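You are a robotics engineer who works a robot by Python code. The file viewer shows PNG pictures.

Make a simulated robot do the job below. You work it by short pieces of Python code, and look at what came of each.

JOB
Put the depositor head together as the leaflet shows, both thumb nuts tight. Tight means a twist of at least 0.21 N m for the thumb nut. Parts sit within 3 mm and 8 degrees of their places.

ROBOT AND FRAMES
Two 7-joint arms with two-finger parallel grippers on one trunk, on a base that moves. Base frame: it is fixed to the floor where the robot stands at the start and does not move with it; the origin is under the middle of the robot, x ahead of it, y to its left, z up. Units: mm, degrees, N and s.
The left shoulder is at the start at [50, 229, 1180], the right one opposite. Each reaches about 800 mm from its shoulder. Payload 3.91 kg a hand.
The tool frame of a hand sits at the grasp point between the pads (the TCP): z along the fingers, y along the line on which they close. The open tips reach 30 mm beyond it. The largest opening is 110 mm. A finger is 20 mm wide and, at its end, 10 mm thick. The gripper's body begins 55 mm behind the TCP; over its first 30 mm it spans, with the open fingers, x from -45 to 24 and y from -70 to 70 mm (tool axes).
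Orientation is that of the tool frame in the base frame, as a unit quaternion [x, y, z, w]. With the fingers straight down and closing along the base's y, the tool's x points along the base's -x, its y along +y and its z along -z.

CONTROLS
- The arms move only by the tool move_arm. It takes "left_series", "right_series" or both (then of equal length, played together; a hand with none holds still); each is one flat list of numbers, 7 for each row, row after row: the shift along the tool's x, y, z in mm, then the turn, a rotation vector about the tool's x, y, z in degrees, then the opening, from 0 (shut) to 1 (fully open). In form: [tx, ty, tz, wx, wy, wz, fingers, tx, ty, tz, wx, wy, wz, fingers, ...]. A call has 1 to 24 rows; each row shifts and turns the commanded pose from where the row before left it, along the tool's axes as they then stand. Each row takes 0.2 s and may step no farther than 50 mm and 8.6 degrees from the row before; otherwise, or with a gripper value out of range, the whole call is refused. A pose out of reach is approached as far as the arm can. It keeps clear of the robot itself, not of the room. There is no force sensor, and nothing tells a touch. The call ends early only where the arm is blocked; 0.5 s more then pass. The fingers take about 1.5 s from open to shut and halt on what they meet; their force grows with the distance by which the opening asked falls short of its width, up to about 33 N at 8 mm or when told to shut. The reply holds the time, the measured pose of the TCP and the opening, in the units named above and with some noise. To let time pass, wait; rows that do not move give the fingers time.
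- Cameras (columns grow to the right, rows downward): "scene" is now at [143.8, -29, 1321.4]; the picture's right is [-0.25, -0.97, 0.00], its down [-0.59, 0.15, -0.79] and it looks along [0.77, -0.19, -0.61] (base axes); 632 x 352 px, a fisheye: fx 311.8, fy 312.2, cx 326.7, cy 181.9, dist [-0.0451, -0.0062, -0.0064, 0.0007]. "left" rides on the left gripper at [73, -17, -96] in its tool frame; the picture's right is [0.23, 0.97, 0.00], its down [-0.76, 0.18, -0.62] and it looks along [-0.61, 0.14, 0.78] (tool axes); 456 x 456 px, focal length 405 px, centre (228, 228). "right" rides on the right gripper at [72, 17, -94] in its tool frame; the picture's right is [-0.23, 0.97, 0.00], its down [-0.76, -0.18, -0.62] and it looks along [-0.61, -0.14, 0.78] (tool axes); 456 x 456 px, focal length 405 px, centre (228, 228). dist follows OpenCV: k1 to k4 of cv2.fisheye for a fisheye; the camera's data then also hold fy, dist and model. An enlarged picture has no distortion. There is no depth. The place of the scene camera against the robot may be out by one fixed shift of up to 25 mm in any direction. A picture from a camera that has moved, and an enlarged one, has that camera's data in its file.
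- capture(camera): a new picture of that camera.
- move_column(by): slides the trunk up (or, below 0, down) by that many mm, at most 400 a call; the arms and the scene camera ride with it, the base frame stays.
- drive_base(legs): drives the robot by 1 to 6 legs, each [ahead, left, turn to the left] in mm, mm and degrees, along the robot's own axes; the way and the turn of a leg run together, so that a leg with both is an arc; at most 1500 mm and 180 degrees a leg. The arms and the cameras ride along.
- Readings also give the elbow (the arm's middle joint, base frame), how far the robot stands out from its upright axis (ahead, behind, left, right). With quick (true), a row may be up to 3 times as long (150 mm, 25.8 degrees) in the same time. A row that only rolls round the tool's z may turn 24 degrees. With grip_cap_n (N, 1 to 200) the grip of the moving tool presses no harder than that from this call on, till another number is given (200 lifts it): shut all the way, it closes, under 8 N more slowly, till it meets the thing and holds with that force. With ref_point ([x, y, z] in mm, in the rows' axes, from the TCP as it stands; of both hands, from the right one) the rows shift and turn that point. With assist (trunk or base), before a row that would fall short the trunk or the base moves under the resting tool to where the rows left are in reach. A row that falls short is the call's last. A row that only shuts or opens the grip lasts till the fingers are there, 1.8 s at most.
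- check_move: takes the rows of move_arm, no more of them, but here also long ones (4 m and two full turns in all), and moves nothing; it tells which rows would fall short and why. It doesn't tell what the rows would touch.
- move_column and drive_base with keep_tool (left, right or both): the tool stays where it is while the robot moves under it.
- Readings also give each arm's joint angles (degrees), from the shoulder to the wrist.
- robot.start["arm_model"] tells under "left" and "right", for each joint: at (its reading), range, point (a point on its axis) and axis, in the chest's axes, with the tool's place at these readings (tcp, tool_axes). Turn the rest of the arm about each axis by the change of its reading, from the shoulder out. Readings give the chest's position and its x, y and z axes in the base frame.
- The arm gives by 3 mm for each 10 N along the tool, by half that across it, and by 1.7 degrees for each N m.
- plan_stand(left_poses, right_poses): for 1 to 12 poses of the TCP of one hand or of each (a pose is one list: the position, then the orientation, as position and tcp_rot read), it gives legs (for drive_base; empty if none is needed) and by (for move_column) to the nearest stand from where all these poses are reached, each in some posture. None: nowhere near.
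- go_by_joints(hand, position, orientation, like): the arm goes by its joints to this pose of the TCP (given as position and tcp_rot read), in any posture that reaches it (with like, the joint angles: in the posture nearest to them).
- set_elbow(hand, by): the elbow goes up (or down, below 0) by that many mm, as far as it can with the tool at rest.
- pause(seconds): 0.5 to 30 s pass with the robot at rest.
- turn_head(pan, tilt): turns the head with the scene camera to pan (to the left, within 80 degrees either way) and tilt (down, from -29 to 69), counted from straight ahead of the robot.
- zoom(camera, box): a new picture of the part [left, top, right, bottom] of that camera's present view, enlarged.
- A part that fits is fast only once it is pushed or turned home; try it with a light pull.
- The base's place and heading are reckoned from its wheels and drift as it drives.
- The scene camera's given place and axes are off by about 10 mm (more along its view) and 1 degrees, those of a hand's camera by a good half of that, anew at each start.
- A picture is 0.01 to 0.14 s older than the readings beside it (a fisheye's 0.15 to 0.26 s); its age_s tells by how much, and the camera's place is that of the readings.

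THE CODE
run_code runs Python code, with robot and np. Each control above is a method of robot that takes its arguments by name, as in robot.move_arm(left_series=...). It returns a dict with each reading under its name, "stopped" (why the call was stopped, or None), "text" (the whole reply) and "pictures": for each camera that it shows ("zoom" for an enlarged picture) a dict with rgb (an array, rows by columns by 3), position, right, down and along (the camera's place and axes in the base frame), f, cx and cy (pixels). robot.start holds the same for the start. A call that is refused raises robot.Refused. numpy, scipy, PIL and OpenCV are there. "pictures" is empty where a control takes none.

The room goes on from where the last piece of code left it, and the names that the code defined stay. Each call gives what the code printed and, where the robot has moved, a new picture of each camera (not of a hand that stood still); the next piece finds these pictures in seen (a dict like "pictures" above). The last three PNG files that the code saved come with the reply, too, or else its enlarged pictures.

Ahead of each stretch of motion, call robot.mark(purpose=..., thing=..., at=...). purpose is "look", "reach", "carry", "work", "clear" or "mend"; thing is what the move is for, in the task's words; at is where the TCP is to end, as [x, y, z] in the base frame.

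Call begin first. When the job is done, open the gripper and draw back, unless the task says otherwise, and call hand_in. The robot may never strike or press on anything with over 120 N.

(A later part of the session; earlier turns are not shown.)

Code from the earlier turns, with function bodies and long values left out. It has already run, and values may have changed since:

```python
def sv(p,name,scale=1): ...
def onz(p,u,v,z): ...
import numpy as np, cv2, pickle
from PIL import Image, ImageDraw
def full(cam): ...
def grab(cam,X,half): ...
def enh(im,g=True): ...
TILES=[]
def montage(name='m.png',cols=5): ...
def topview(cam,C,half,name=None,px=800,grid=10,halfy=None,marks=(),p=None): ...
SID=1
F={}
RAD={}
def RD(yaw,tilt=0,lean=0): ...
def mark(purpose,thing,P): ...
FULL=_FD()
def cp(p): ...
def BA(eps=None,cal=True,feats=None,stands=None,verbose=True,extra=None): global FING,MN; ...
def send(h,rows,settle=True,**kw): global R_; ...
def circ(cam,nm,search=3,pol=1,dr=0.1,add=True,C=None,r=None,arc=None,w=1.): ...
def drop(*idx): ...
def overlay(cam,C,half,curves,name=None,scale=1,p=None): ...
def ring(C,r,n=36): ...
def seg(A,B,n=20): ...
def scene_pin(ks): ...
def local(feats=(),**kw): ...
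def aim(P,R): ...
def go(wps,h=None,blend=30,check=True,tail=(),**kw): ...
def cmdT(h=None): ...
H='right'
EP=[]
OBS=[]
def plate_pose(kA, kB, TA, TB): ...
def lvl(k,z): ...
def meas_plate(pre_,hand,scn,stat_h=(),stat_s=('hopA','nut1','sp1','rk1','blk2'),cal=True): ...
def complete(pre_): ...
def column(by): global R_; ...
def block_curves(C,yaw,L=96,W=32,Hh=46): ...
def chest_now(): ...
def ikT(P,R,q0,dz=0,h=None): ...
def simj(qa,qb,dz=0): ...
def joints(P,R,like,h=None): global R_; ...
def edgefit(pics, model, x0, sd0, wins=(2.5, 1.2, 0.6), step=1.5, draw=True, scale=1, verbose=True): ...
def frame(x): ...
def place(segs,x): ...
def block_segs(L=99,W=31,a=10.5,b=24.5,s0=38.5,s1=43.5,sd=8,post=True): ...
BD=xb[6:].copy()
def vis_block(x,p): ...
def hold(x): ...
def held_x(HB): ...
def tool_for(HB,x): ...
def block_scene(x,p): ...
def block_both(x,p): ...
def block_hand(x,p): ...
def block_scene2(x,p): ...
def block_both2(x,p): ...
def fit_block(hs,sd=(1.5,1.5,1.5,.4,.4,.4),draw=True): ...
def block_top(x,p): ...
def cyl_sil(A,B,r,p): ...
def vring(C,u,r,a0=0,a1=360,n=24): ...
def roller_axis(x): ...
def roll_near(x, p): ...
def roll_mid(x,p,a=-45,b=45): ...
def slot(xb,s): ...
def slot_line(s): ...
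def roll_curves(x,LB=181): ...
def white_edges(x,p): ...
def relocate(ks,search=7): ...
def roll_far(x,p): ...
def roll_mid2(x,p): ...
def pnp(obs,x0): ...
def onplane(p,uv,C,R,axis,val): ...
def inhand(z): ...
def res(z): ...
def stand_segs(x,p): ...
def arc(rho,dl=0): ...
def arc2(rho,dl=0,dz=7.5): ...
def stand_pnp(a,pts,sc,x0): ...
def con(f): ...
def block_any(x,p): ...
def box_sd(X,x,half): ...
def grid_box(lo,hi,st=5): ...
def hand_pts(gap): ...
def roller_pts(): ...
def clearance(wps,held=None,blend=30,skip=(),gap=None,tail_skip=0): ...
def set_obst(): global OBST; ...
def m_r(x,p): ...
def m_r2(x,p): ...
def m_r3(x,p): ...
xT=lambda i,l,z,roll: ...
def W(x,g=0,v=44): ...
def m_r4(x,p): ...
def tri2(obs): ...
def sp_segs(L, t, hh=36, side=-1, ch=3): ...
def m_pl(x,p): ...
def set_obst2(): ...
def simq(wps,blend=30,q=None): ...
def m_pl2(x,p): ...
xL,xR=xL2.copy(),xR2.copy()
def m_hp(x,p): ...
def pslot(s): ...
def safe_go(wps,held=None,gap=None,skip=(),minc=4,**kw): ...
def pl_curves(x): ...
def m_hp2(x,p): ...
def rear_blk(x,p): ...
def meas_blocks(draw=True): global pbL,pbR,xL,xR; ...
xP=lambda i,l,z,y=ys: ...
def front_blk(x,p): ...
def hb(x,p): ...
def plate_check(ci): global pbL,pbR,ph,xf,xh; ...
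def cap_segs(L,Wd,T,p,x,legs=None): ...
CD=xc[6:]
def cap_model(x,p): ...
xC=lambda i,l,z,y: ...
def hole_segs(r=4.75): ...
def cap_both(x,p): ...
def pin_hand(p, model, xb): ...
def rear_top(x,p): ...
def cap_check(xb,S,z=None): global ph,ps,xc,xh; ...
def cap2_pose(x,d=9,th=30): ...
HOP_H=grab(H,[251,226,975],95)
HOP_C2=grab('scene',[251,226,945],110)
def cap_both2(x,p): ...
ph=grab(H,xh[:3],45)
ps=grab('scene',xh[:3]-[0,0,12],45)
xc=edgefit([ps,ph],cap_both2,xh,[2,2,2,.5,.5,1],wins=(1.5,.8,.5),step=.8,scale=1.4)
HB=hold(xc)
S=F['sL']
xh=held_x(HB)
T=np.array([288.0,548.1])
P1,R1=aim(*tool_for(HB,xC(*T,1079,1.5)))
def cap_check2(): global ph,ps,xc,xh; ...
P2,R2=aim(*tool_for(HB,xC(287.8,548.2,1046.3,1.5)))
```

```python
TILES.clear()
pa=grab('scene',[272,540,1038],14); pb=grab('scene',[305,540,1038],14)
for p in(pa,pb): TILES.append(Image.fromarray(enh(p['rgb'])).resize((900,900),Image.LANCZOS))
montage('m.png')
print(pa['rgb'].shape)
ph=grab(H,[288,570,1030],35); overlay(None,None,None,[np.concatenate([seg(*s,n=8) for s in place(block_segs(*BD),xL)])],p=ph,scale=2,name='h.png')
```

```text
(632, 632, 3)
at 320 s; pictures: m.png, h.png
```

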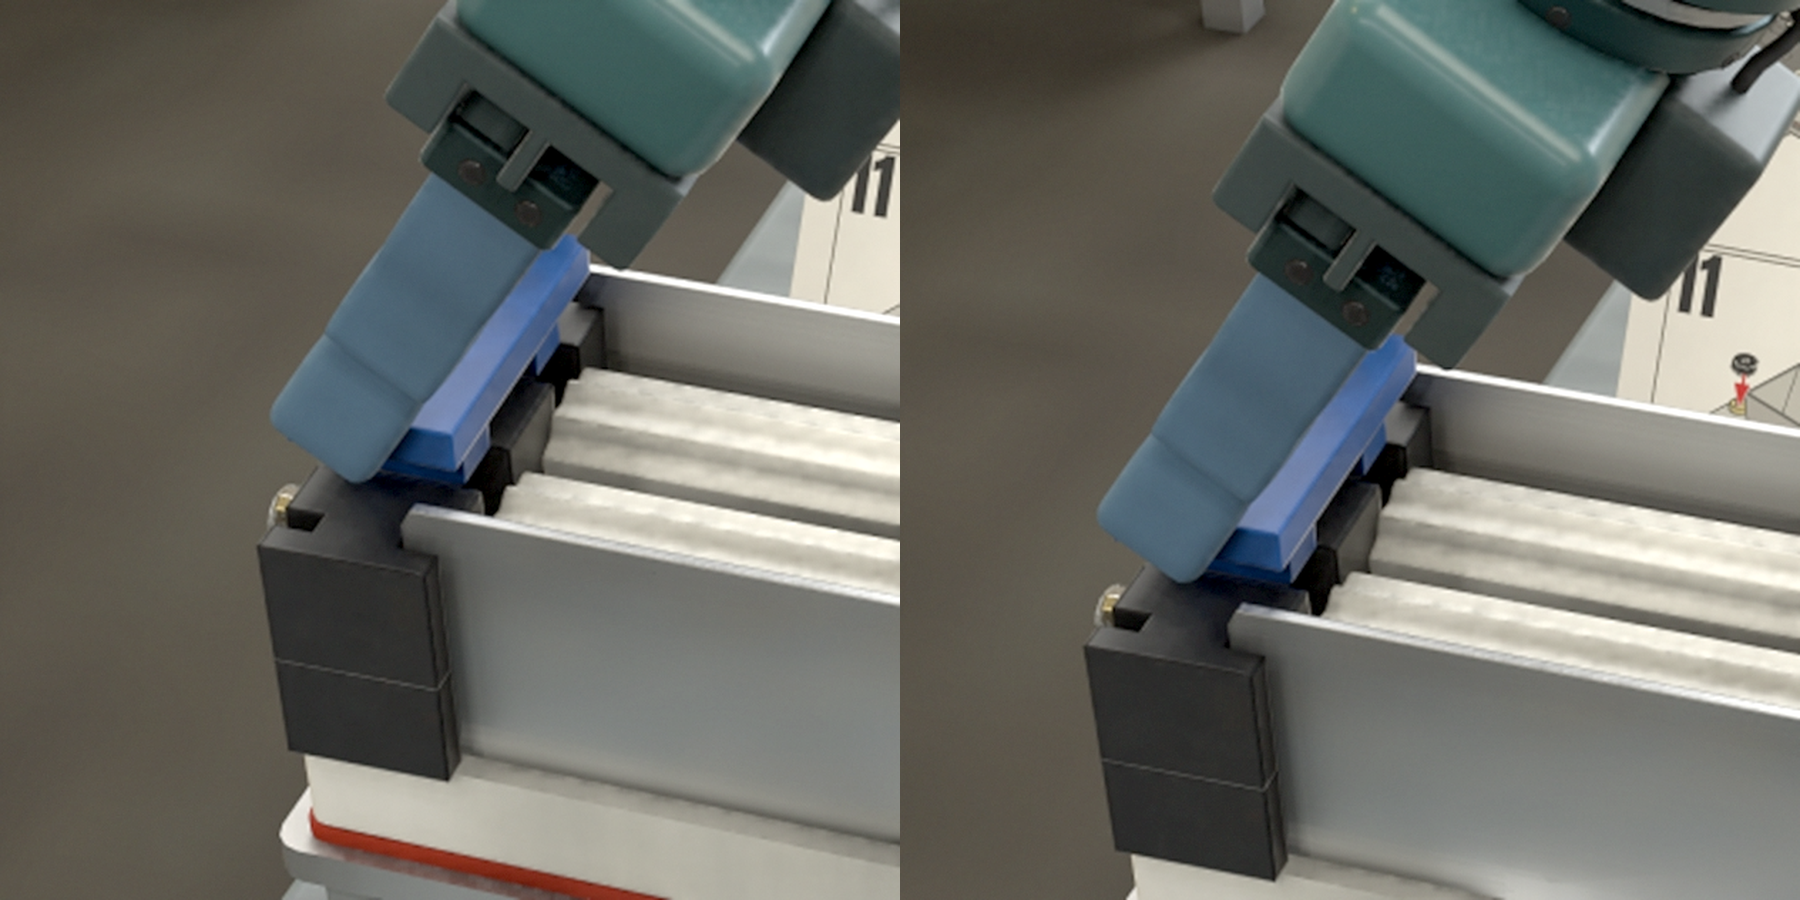

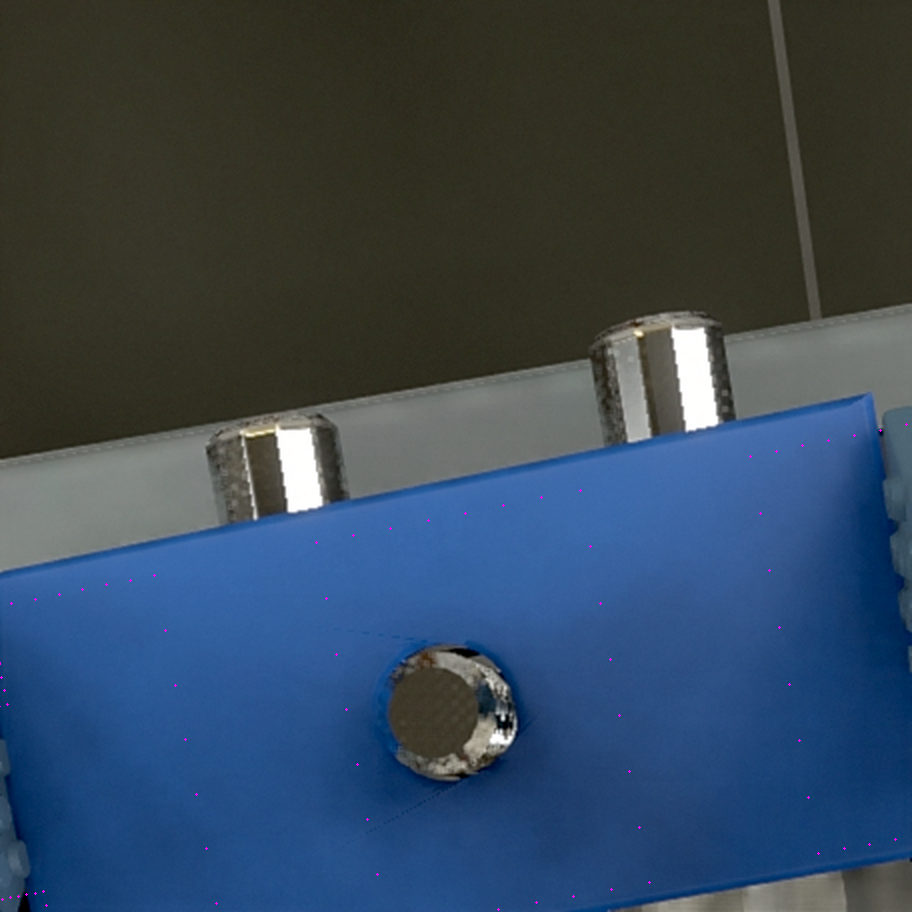

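```python
mark('mend','blue cap',tool_for(HB,xC(288.3,548.2,1046.3,1.5))[0])
P0,R0=cmdT()
go([(P0+[0,0,7.3],R0,0,8),(P0+[1.4,0,7.0],R0,0,2)],blend=.1)
cap_check2()
```

```text
ep 94 3 rows; meas-cmd [-1.54 -1.71  3.61] [ 0.49 -0.23  0.41]
t 320.9 at [ 287.2   538.07 1078.65] ypr [-88.23  33.39  -0.11] gap 64.8 q [ 83.  53. -82.  84. -87.  58. -14.] chest z 1256.7 stopped None
right sL [ 288.08  547.96 1069.8 ] d [-0.26  0.05] r 2.97
rms 0.03 worst [(94, 's', 'rk1', 0.05), (94, 's', 'hopA', 0.04), (94, 's', 'sp1', 0.02), (94, 'r', 'sL', 0.01)]
tool [ 287.44  538.02 1078.6 ] [-88.26  33.44  -0.12] sd [0.11 0.09 0.55 0.08 0.08 0.08] dl [-0.4  -0.64  0.1   0.01 -0.   -0.01] stand [-489.62  136.64   11.8 ]
kin [ 287.46  548.41 1055.59    1.87   -0.25    0.53]
edgefit [ 287.04  548.39 1055.9     1.77   -0.13    0.56] sd [0.11 0.03 0.1  0.09 0.17 0.42] n [(176, 264), (178, 188)] med 0.11
at 321 s; pictures: scene, m.png
```

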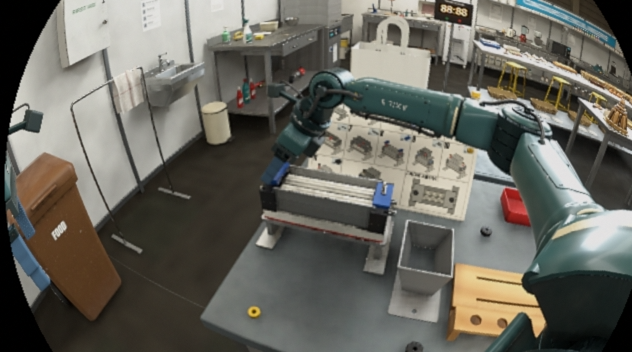

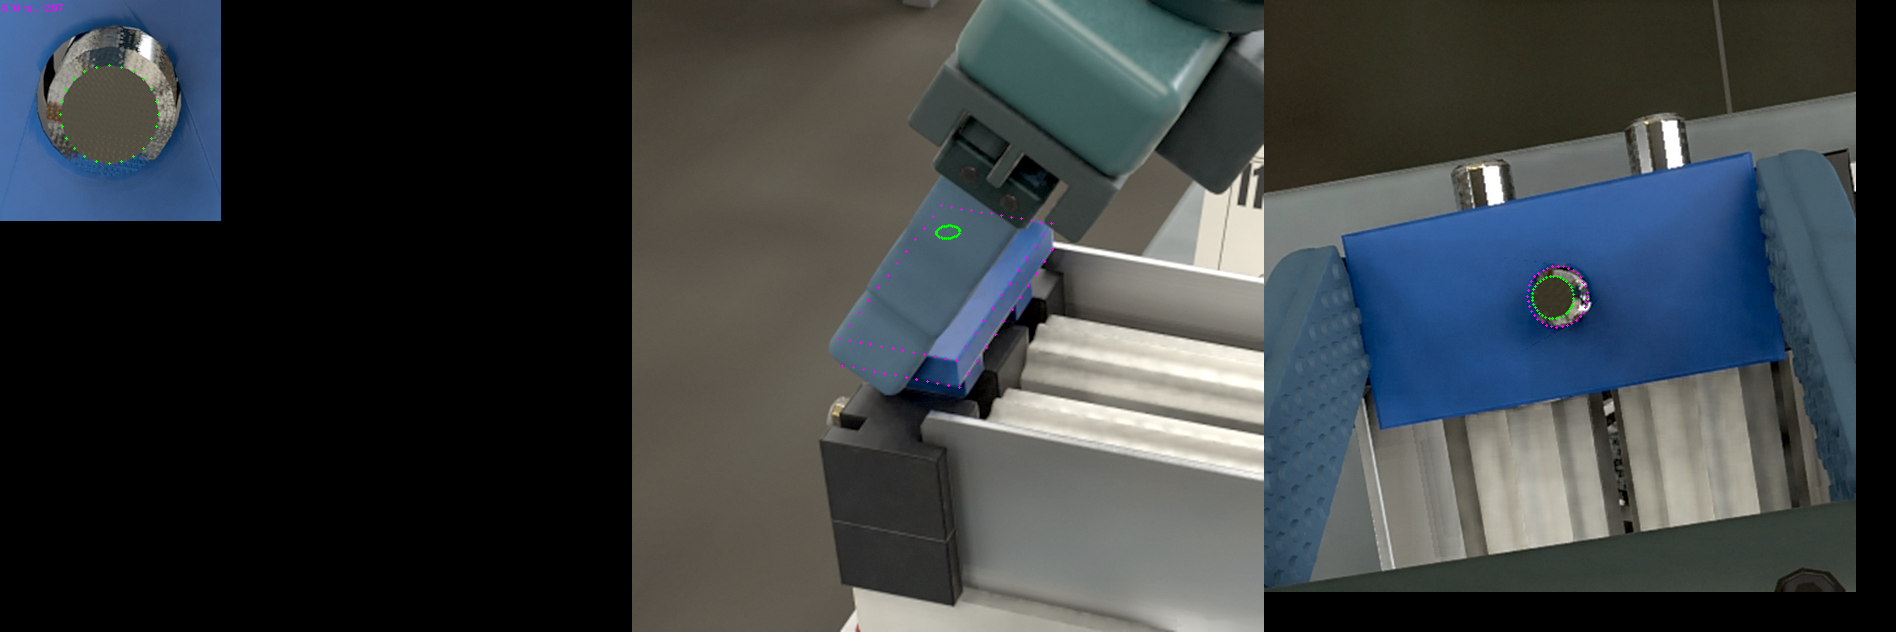

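```python
P0,R0=cmdT()
go([(P0+[-.3,0,4.5],R0,0,6)])
cap_check2()
pb=grab('scene',[288,548,1025],58); o=edgefit([pb],front_blk,xL,[1,1,.02,.05,.02,.02],wins=(1,.6),draw=False)
```

```text
ep 95 1 rows; meas-cmd [ 0.89 -2.51  0.43] [-0.01 -0.12  0.31]
t 322.1 at [ 289.32  537.27 1079.97] ypr [-88.4   32.89   0.03] gap 64.8 q [ 83.  53. -82.  83. -87.  59. -14.] chest z 1256.0 stopped None
right sL [ 288.85  547.6  1069.8 ] d [ 0.52 -0.31] r 2.97
rms 0.02 worst [(95, 's', 'rk1', 0.03), (95, 's', 'hopA', 0.03), (95, 's', 'sp1', 0.02), (95, 'r', 'sL', 0.01)]
tool [ 288.83  537.57 1080.03] [-88.44  32.92   0.05] sd [0.12 0.09 0.55 0.08 0.08 0.08] dl [-0.13  0.73  0.33  0.02 -0.02  0.01] stand [-489.62  136.64   11.8 ]
kin [ 288.82  547.75 1056.93    1.78   -0.11    0.02]
edgefit [ 287.84  547.68 1056.91    1.68    0.23    0.  ] sd [0.1  0.03 0.09 0.09 0.17 0.4 ] n [(176, 264), (181, 188)] med 0.12
edgefit [ 287.36  548.52 1036.37    1.54    0.03    0.  ] sd [0.08 0.08 0.02 0.05 0.02 0.02] n [(111, 136)] med 0.08
at 322 s; pictures: scene, m.png
```

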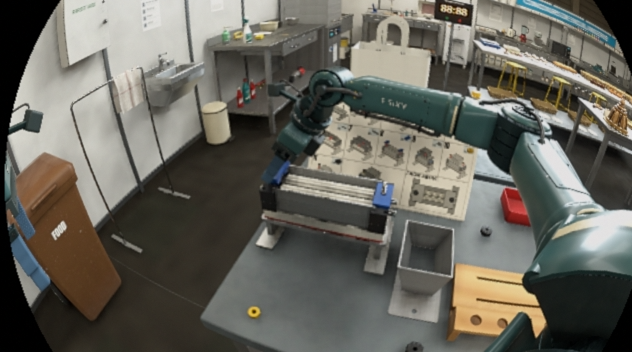

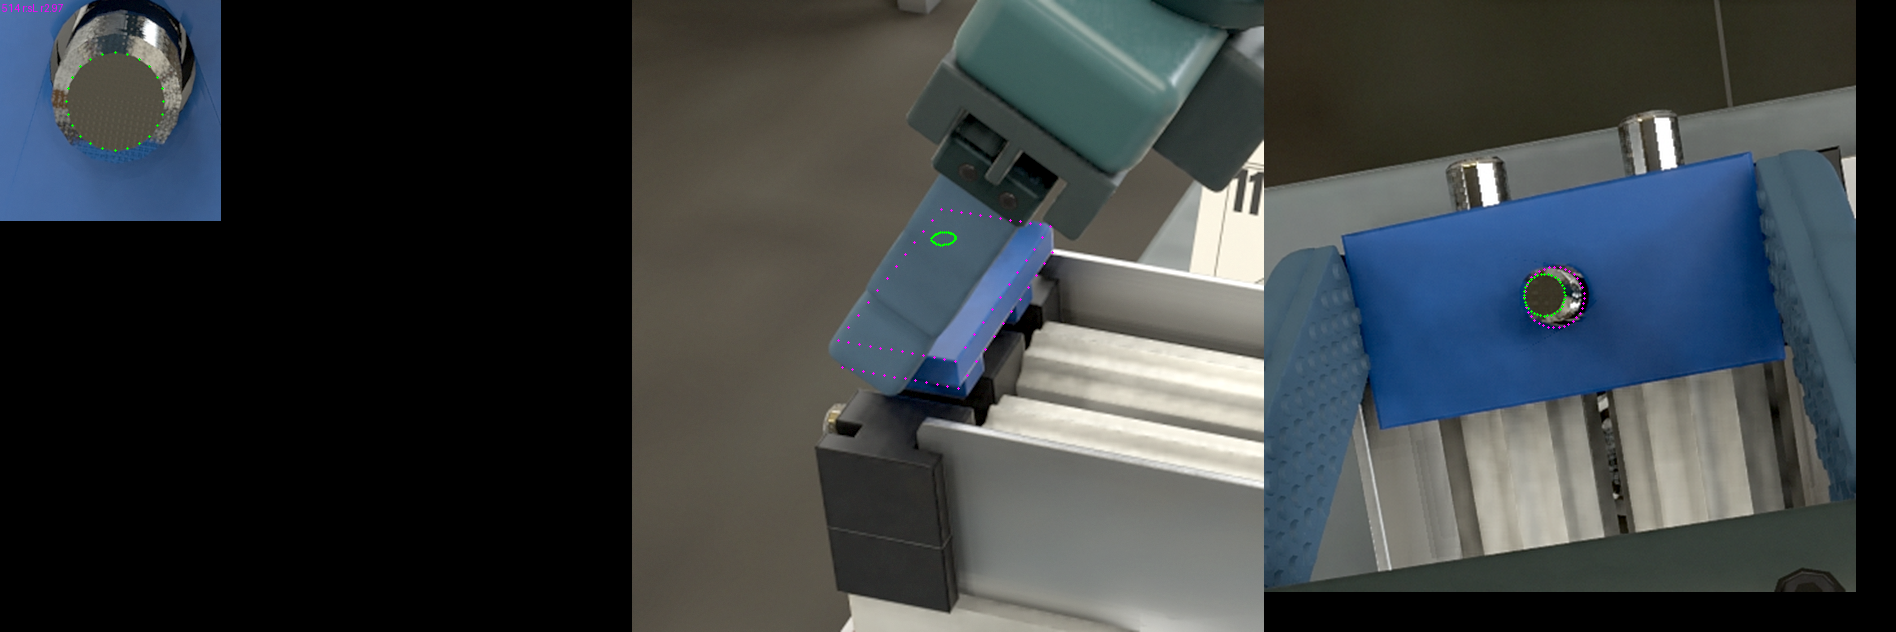

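```python
TILES.clear()
Cb,Rb_=frame(xL); cn=Cb+Rb_@[49.6,15.7,0]
p1=grab(H,cn,14)
overlay(None,None,None,[np.concatenate([seg(*s,n=14) for s in place(block_segs(*BD),xL)])],p=p1,scale=1.5)
topview(H,cn,12,px=684,p=p1,grid=2,marks=[cn])
ph=grab(H,xh[:3],42)
xc_=edgefit([ph],cap_both2,xh,[2,2,.01,.5,.01,.01],wins=(1.5,.8,.5),step=.8,scale=1.5)
ps=grab('scene',[288,545,1040],30)
legs=[]
for sg in(-1,1): legs+=[((sg*11.4,-10.6,-20.2),(sg*23.6,-10.6,-20.2)),((sg*11.4,-10.6,-20.2),(sg*11.4,-10.6,-8.2)),((sg*23.6,-10.6,-20.2),(sg*23.6,-10.6,-8.2))]
overlay(None,None,None,[np.concatenate([seg(*s,n=6) for s in place(legs,xh)]),np.concatenate([seg(*s,n=6) for s in place(block_segs(*BD),xL)])],p=ps,scale=2.5,name='s.png')
montage('m.png',3)
```

```text
edgefit [ 287.7   547.77 1056.93    1.72   -0.11    0.02] sd [0.1  0.04 0.01 0.12 0.01 0.01] n [(180, 188)] med 0.12
at 322 s; pictures: s.png
```

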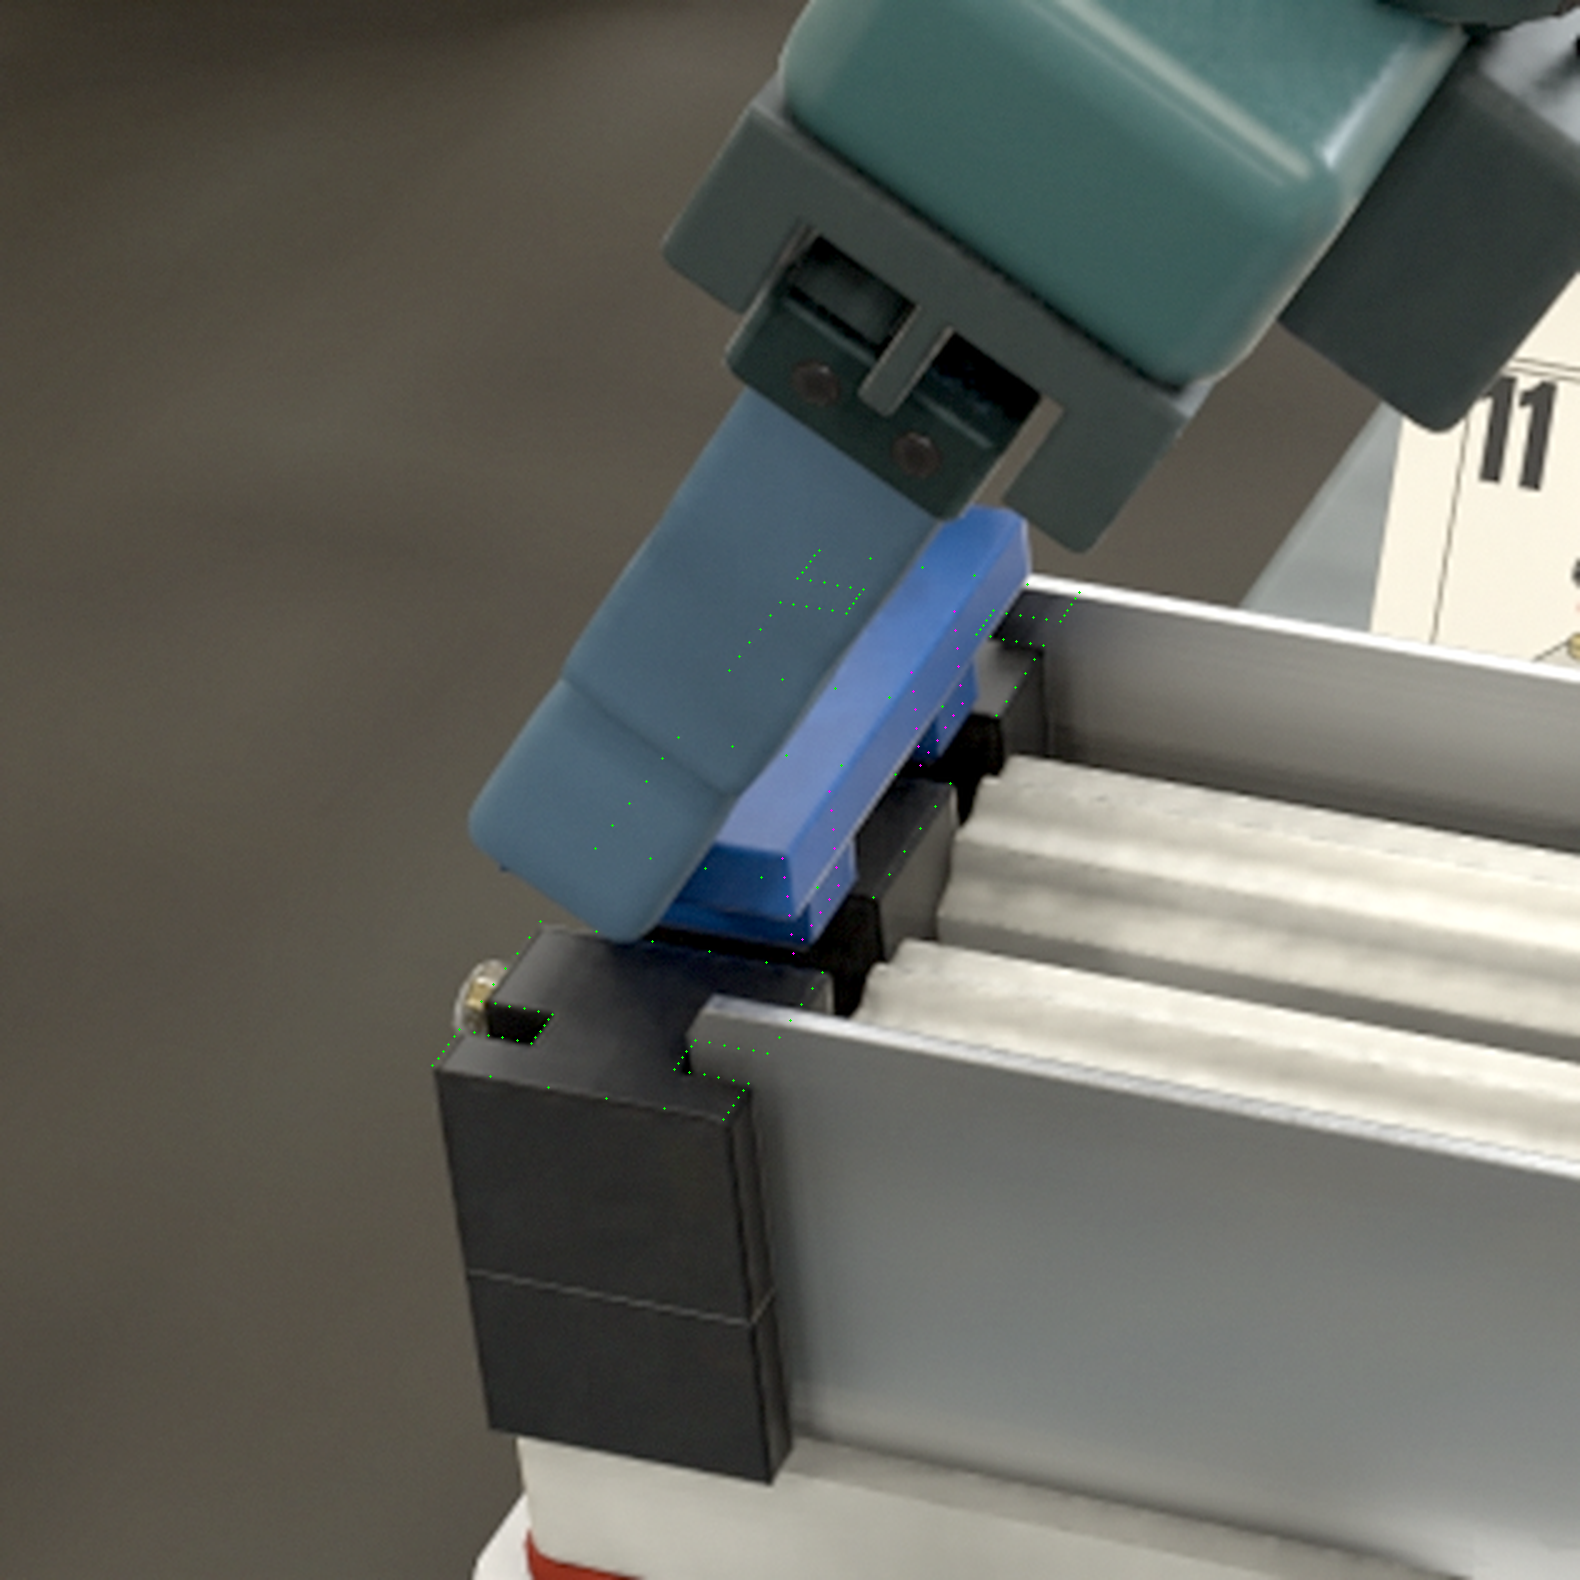

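```python
im=Image.open('m.png'); print(im.size); im.resize((1800,int(1800*im.height/im.width))).save('m1.png')
```

```text
(2055, 685)
at 322 s; pictures: m1.png
```

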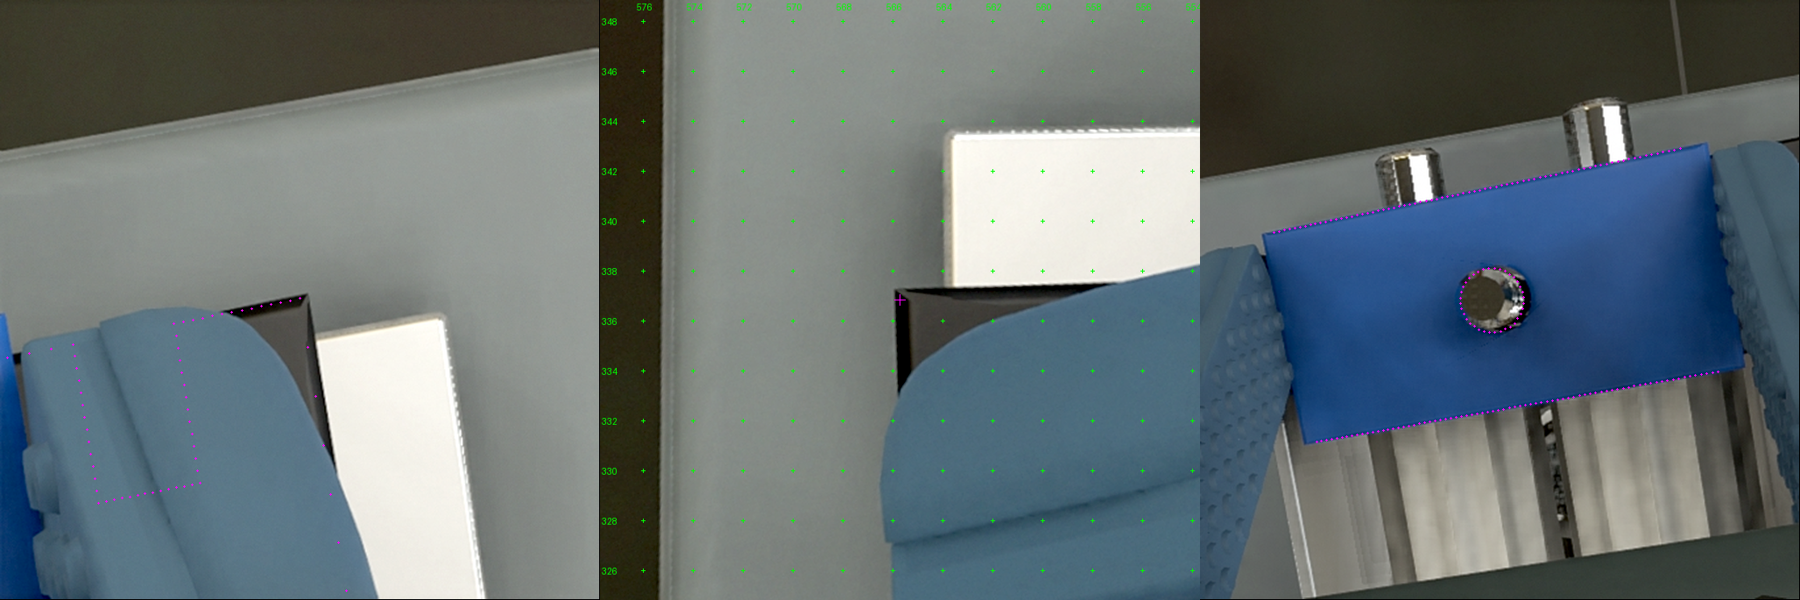

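```python
P0,R0=cmdT()
go([(P0+[-.65,.4,0],R0,0,2),(P0+[-.65,.4,-5],R0,0,3)],blend=.1)
cap_check2()
```

```text
ep 96 3 rows; meas-cmd [ 0.9  -1.38  0.07] [-0.03 -0.14  0.3 ]
t 323.5 at [ 288.68  538.8  1074.61] ypr [-88.4   32.87   0.01] gap 64.8 q [ 82.  52. -83.  83. -87.  59. -14.] chest z 1256.0 stopped None
right sL [ 288.73  548.45 1069.8 ] d [0.39 0.53] r 2.98
rms 0.04 worst [(96, 's', 'hopA', 0.07), (96, 's', 'sp1', 0.05), (96, 's', 'rk1', 0.02), (96, 'r', 'sL', 0.02)]
tool [ 288.3   538.28 1074.66] [-88.44  32.9    0.03] sd [0.12 0.09 0.55 0.08 0.08 0.08] dl [-0.2  -0.77 -0.24 -0.   -0.03 -0.  ] stand [-489.62  136.64   11.8 ]
kin [ 288.3   548.45 1051.56    1.77   -0.12    0.  ]
edgefit [ 287.18  548.39 1051.53    1.71   -0.09   -0.24] sd [0.11 0.03 0.09 0.1  0.16 0.4 ] n [(170, 264), (176, 188)] med 0.10
at 324 s; pictures: scene, right, m.png
```

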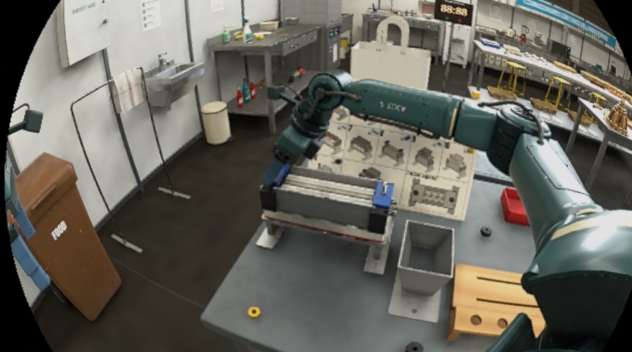

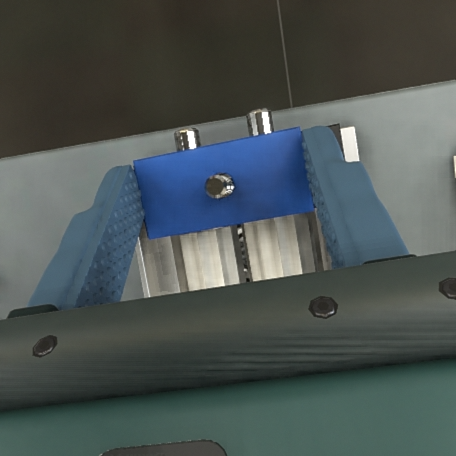

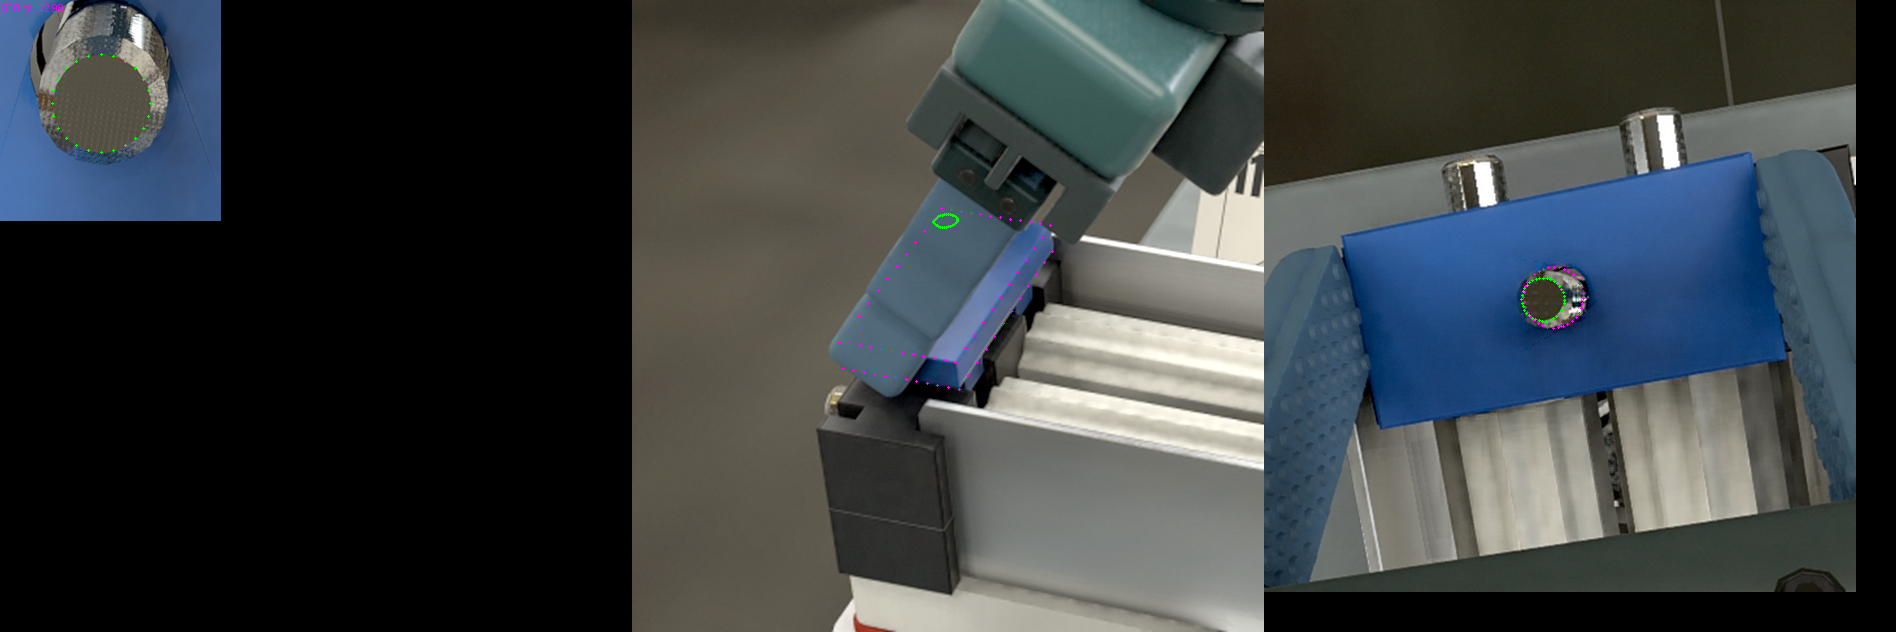

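```python
P0,R0=cmdT()
mark('carry','blue cap',P0+[0,0,-6])
go([(P0+[0,0,-5.8],R0,0,5)])
mark('clear','blue cap',P0+[0,-20,45])
send(H,[[0]*6+[73/110.]])
scene_pin(['hopA','sp1','rk1']); local(); TILES.clear()
ps=grab('scene',[288,545,1040],45); sv(ps,'s.png',1.2)
HOP_D=grab('scene',[251,226,945],110)
def rim_segs(x,p):
    a,b,t=x[6]/2,x[7]/2,x[8]
    S=[]
    for aa,bb in((a,b),(a-t,b-t)):
        S+=[((-aa+2,s*bb,0),(aa-2,s*bb,0)) for s in(-1,1)]+[((s*aa,-bb+2,0),(s*aa,bb-2,0)) for s in(-1,1)]
    return place(S,x[:6])
for p in(HOP_D,HOP_C2,HOP_H): overlay(None,None,None,[np.concatenate([seg(*s,n=10) for s in rim_segs([250.8,226.65,975,-.79,0,0,130,96,2.5],p)])],p=p)
montage('m.png',3)
```

```text
ep 97 2 rows; meas-cmd [ 0.34 -1.33  0.21] [-0.13 -0.14  0.36]
t 324.7 at [ 288.12  538.85 1068.95] ypr [-88.34  32.76   0.01] gap 64.8 q [ 82.  52. -83.  83. -87.  58. -14.] chest z 1256.0 stopped None
rms 0.04 worst [(98, 's', 'rk1', 0.05), (98, 's', 'hopA', 0.04), (98, 's', 'sp1', 0.02)]
tool [ 288.76  539.62 1068.44] [-88.98  32.82   0.14] sd [0.56 0.56 0.55 0.08 0.08 0.08] dl [-0.27 -0.45 -0.26 -0.01  0.03 -0.06] stand [-489.62  136.64   11.8 ]
at 326 s; pictures: scene, right, s.png, m.png
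```

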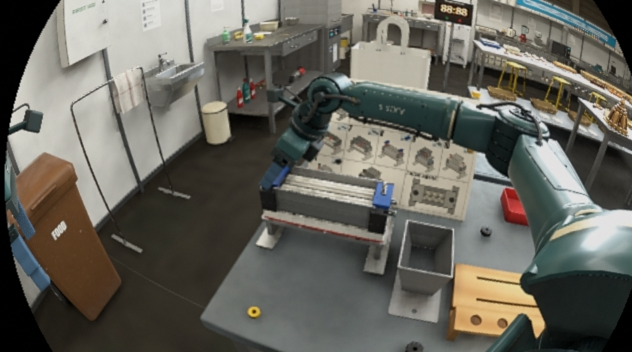

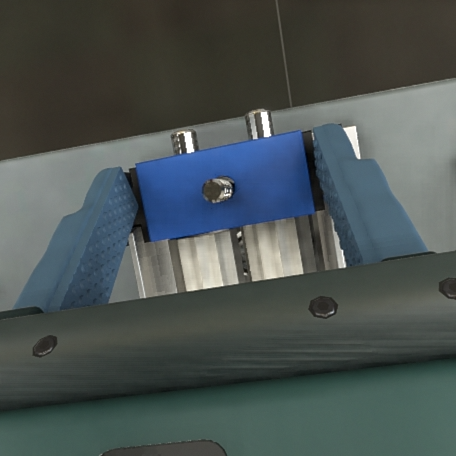

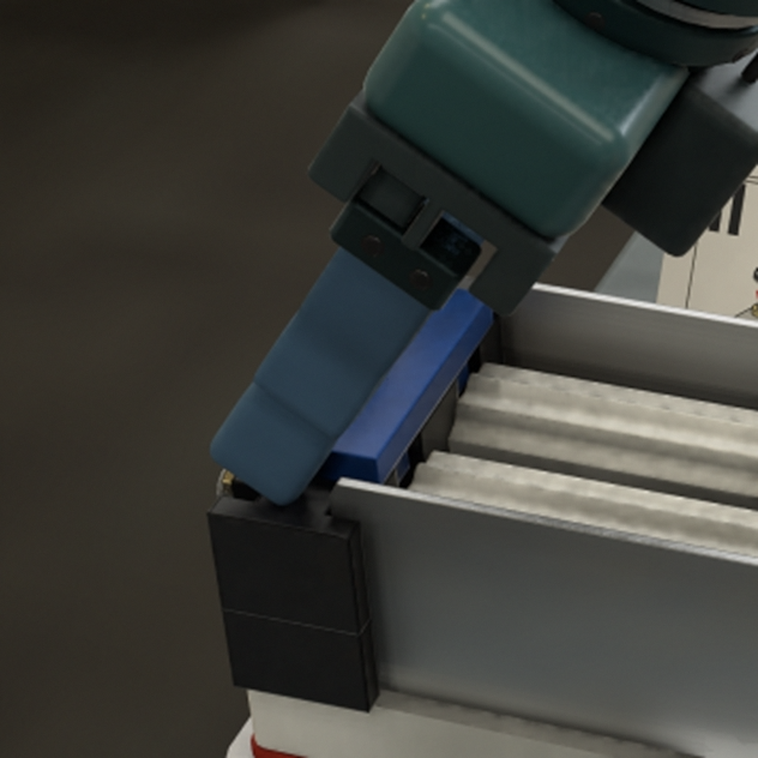

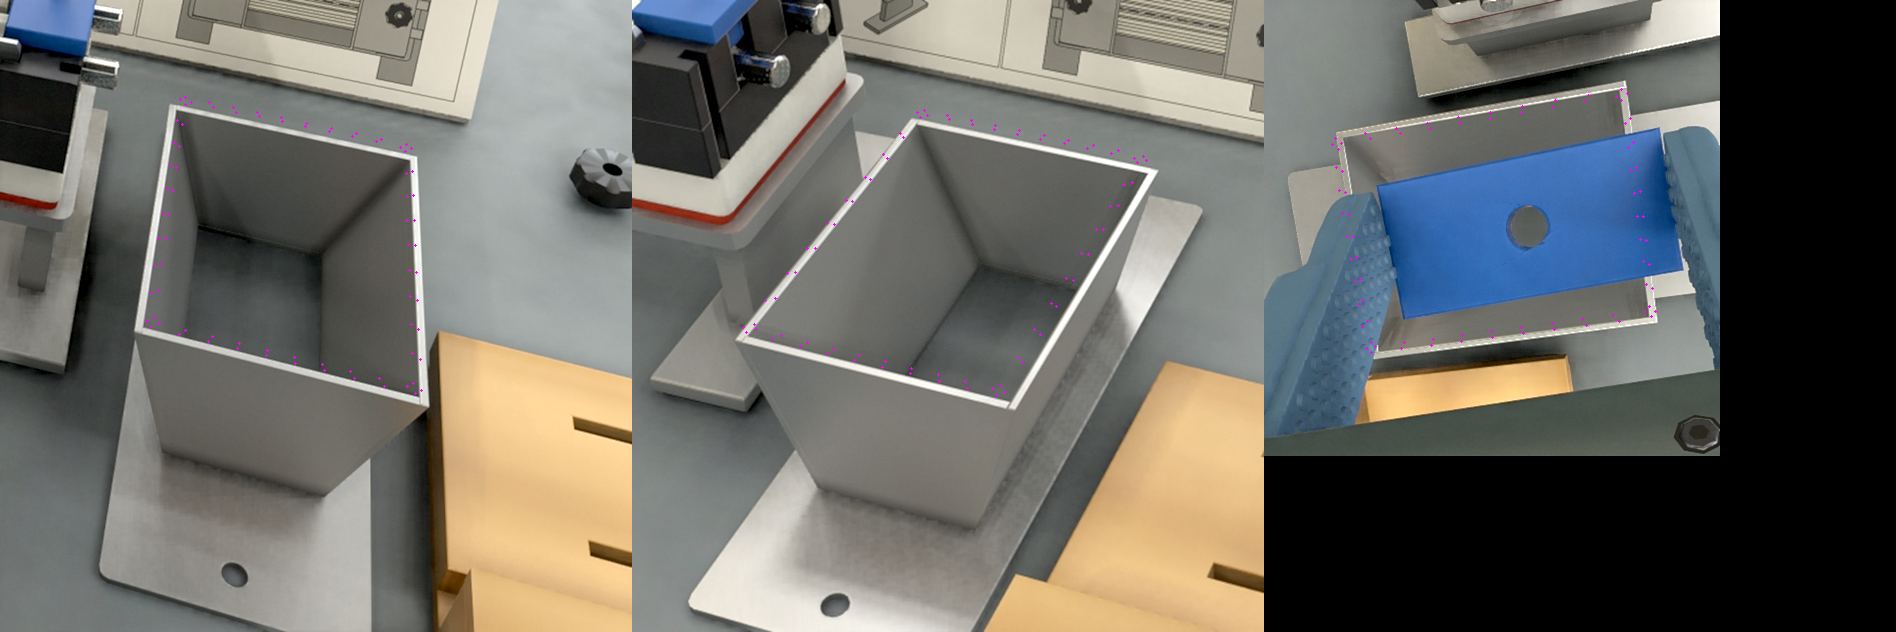

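```python
TILES.clear()
pts=[tri2([(HOP_D,a),(HOP_C2,b)]) for a,b in[((171,104),(281,119)),((416,157),(526,171)),((428,406),(382,410)),((135,331),(104,339))]]
for p in pts: print(p)
Q=np.array([p[0] for p in pts]); x0=[*Q.mean(0),-.79,0,0,np.linalg.norm(Q[0]-Q[3]),np.linalg.norm(Q[0]-Q[1]),2.5]
xhp=edgefit([HOP_D,HOP_C2],rim_segs,x0,[1,1,1,.5,.01,.01,2,2,.5],wins=(1.2,.8,.5))
q=cp(HOP_D); Cb,Rb_=frame(xhp[:6])
for uv in[(163,451),(325,494),(100,572),(370,459)]: print(uv,Rb_.T@(onz(q,*uv,903)-Cb))
montage('m.png',3)
```

```text
(array([316.37, 277.28, 969.48]), [0.03, 0.03])
(array([315.79, 174.36, 968.56]), [0.01, 0.01])
(array([185.6 , 175.98, 969.62]), [0.07, 0.07])
(array([187.3 , 278.95, 969.63]), [0.1, 0.1])
edgefit [251.26 226.6  969.21  -0.74   0.     0.   129.78 103.57   2.92] sd [0.05 0.02 0.04 0.02 0.01 0.01 0.06 0.04 0.03] n [(580, 580), (580, 580)] med 0.09
(163, 451) [-64.58  30.77 -66.21]
(325, 494) [-63.95 -30.95 -66.21]
(100, 572) [-122.78   47.43  -66.22]
(370, 459) [-42.54 -47.62 -66.21]
at 326 s; pictures: m.png
```

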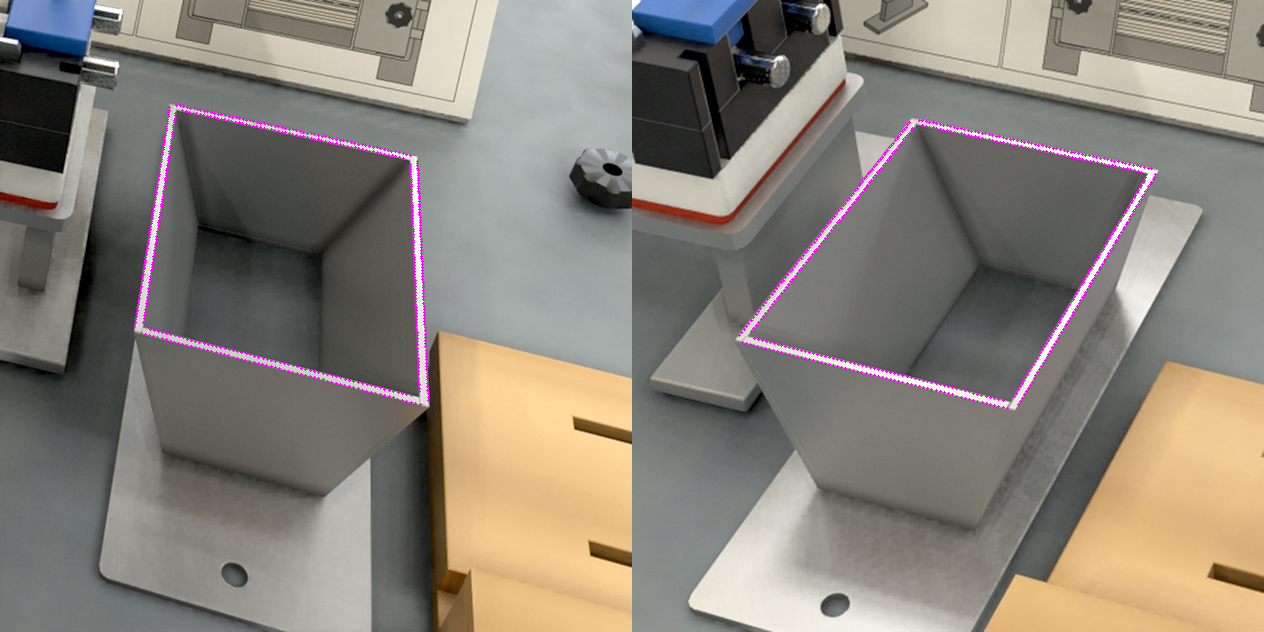

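```python
OBST['capL']=([288.2,548.3,1040.3,1.6,0,0],[32.5,16,4])
OBST['hopper']=([251.2,226.6,935,-.74,0,0],[65,51.8,34.3])
P0,R0=cmdT(); Rg=RD(-180.75)
Pg=np.array([250.9,226.62,974.0])
wps=[(P0-22*R0[:,2]+[0,0,34],R0,None,25),([262,330,1125],RD(-150,8),105),(Pg+[0,12,95],Rg,110),(Pg+[0,0,40],Rg,110,25)]
simq(wps)
mark('reach','hopper',Pg)
safe_go(wps,minc=2)
sv(FULL[H],'h.png',1.5)
```

```text
[ 288.  537. 1083.] [ 83.  53. -81.  84. -88.  60. -13.] 0.0
[ 288.  531. 1106.] [ 85.  54. -81.  85. -86.  62. -13.] 0.0
[ 286.  516. 1120.] [ 86.  56. -80.  88. -88.  65.  -7.] 0.0
[ 284.  494. 1122.] [ 88.  59. -82.  92. -90.  68.   3.] 0.0
[ 280.  470. 1122.] [ 90.  62. -83.  97. -92.  71.  12.] 0.0
[ 277.  447. 1123.] [ 92.  64. -85. 100. -93.  74.  20.] 0.0
[ 274.  424. 1123.] [ 94.  67. -87. 103. -93.  77.  28.] 0.0
[ 271.  401. 1124.] [ 97.  69. -89. 106. -93.  81.  35.] 0.0
[ 268.  378. 1124.] [ 99.  71. -92. 108. -92.  84.  42.] 0.0
[ 265.  355. 1124.] [102.  73. -94. 110. -91.  88.  49.] 0.0
[ 262.  333. 1121.] [104.  75. -96. 111. -91.  91.  55.] 0.0
[ 260.  309. 1112.] [104.  79. -97. 113. -90.  92.  60.] 0.0
[ 257.  287. 1099.] [103.  82. -97. 114. -90.  92.  66.] 0.0
[ 254.  265. 1085.] [101.  86. -98. 115. -90.  91.  71.] 0.0
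[ 252.  246. 1070.] [ 99.  89. -98. 116. -90.  90.  76.] 0.0
[ 251.  234. 1049.] [ 96.  91. -99. 117. -92.  87.  76.] 0.0
[ 251.  229. 1026.] [ 92.  92. -99. 116. -94.  83.  75.] 0.0
[ 251.  227. 1014.] [  90.   92. -100.  116.  -94.   81.   75.] 0.0
clearance (mm,row of 18): [(('hand', 'capR'), (0.5, 14.7)), (('hand', 'capL'), (3.3, 0.2)), (('hand', 'axles'), (5.1, 15.8)), (('hand', 'blockL'), (5.3, 0.2)), (('hand', 'plateFront'), (5.3, 0.2)), (('hand', 'plateRear'), (5.5, 0.2)), (('hand', 'blockR'), (7.1, 14.9)), (('hand', 'hopper'), (15.0, 18.0))]
Traceback (most recent call last):
  File "code176", line 8, in <module>
    safe_go(wps,minc=2)
    ~~~~~~~^^^^^^^^^^^^
  File "code137", line 4, in safe_go
    if o and min(v[0] for v in o.values())<minc: raise RuntimeError('too close')
                                                 ^^^^^^^^^^^^^^^^^^^^^^^^^^^^^^^
RuntimeError: too close
at 326 s; pictures: none, as the robot has not moved
```

```python
wps=[(P0-22*R0[:,2]+[0,0,34],R0,None,25),([258,330,1125],RD(-150,8),100),(Pg+[0,2,128],Rg,110),(Pg+[0,0,40],Rg,110,30)]
safe_go(wps,minc=2,blend=22)
sv(FULL[H],'h.png',1.5)
```

```text
clearance (mm,row of 18): [(('hand', 'capL'), (3.3, 0.2)), (('hand', 'plateFront'), (5.3, 0.2)), (('hand', 'blockL'), (5.4, 0.2)), (('hand', 'plateRear'), (5.6, 0.2)), (('hand', 'axles'), (6.3, 17.2)), (('hand', 'hopper'), (15.0, 18.0)), (('hand', 'stack'), (16.6, 17.8)), (('hand', 'roller2'), (18.5, 0.2))]
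ep 99 18 rows; meas-cmd [ 1.47 -1.31 -1.8 ] [0.08 0.18 0.27]
t 330.3 at [ 252.37  225.31 1012.2 ] ypr [179.52  -0.18   0.08] gap 109.9 q [ 81.  92. -92. 116. -94.  80.  75.] chest z 1255.4 stopped None
at 330 s; pictures: scene, right, h.png
```

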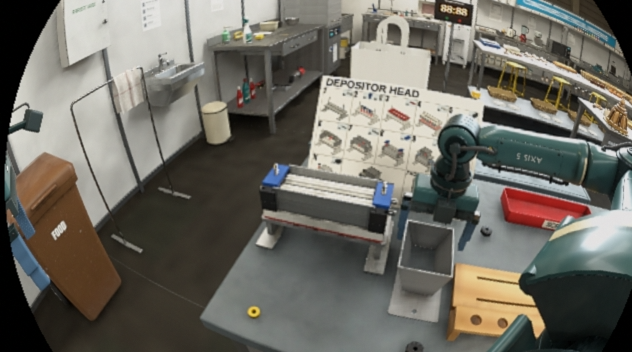

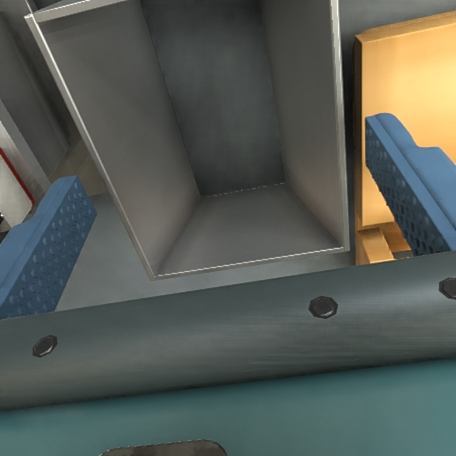

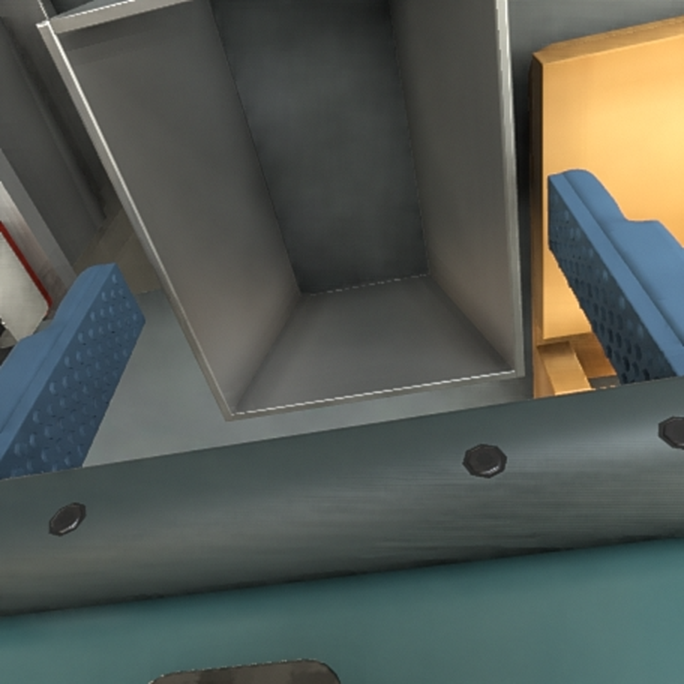

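```python
scene_pin(['hopA','sp1','rk1']); local(); TILES.clear()
def rim_h(x,p):
    a,b=xhp[6]/2,xhp[7]/2
    return place([((-a+2,s*b,0),(a-15,s*b,0)) for s in(-1,1)]+[((-a,-b+2,0),(-a,b-2,0))],x)
ph=full(H)
xr_=edgefit([ph],rim_h,xhp[:6],[2,2,1,.5,.01,.01],wins=(2,1,.6),scale=1.3)
def cap_top(x,p):
    a,b=CD[0]/2,CD[1]/2
    return place([((-a,-b,0),(a,-b,0)),((-a,b,0),(a,b,0)),((a,-b,0),(a,-6,0)),((a,6,0),(a,b,0)),((-a,-b,0),(-a,b,0))],x)
for c,y in((F['sL'],1.6),(F['sR'],.8)):
    p=grab('scene',[c[0],c[1],1045],42); edgefit([p],cap_top,[c[0],c[1],1044.3,y,0,0],[.3,.5,2,1,1,1],wins=(1.5,1,.6))
montage('m.png',3)
```

```text
rms 0.05 worst [(99, 's', 'rk1', 0.06), (99, 's', 'hopA', 0.05), (99, 's', 'sp1', 0.02)]
tool [ 252.52  225.25 1012.08] [179.48  -0.12   0.09] sd [0.56 0.56 0.55 0.08 0.08 0.08] dl [-0.62  0.23  0.38  0.1  -0.01 -0.03] stand [-489.62  136.64   11.8 ]
edgefit [254.88 226.08 970.17  -0.84   0.     0.  ] sd [0.16 0.04 0.1  0.06 0.01 0.01] n [(191, 216)] med 0.12
edgefit [ 288.14  548.72 1044.27    0.78   -0.53    0.42] sd [0.28 0.17 0.23 0.18 0.17 0.22] n [(115, 119)] med 0.04
edgefit [ 290.4   331.91 1044.19    0.66   -0.32   -0.02] sd [0.29 0.05 0.24 0.15 0.14 0.4 ] n [(119, 119)] med 0.08
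at 330 s; pictures: m.png
```

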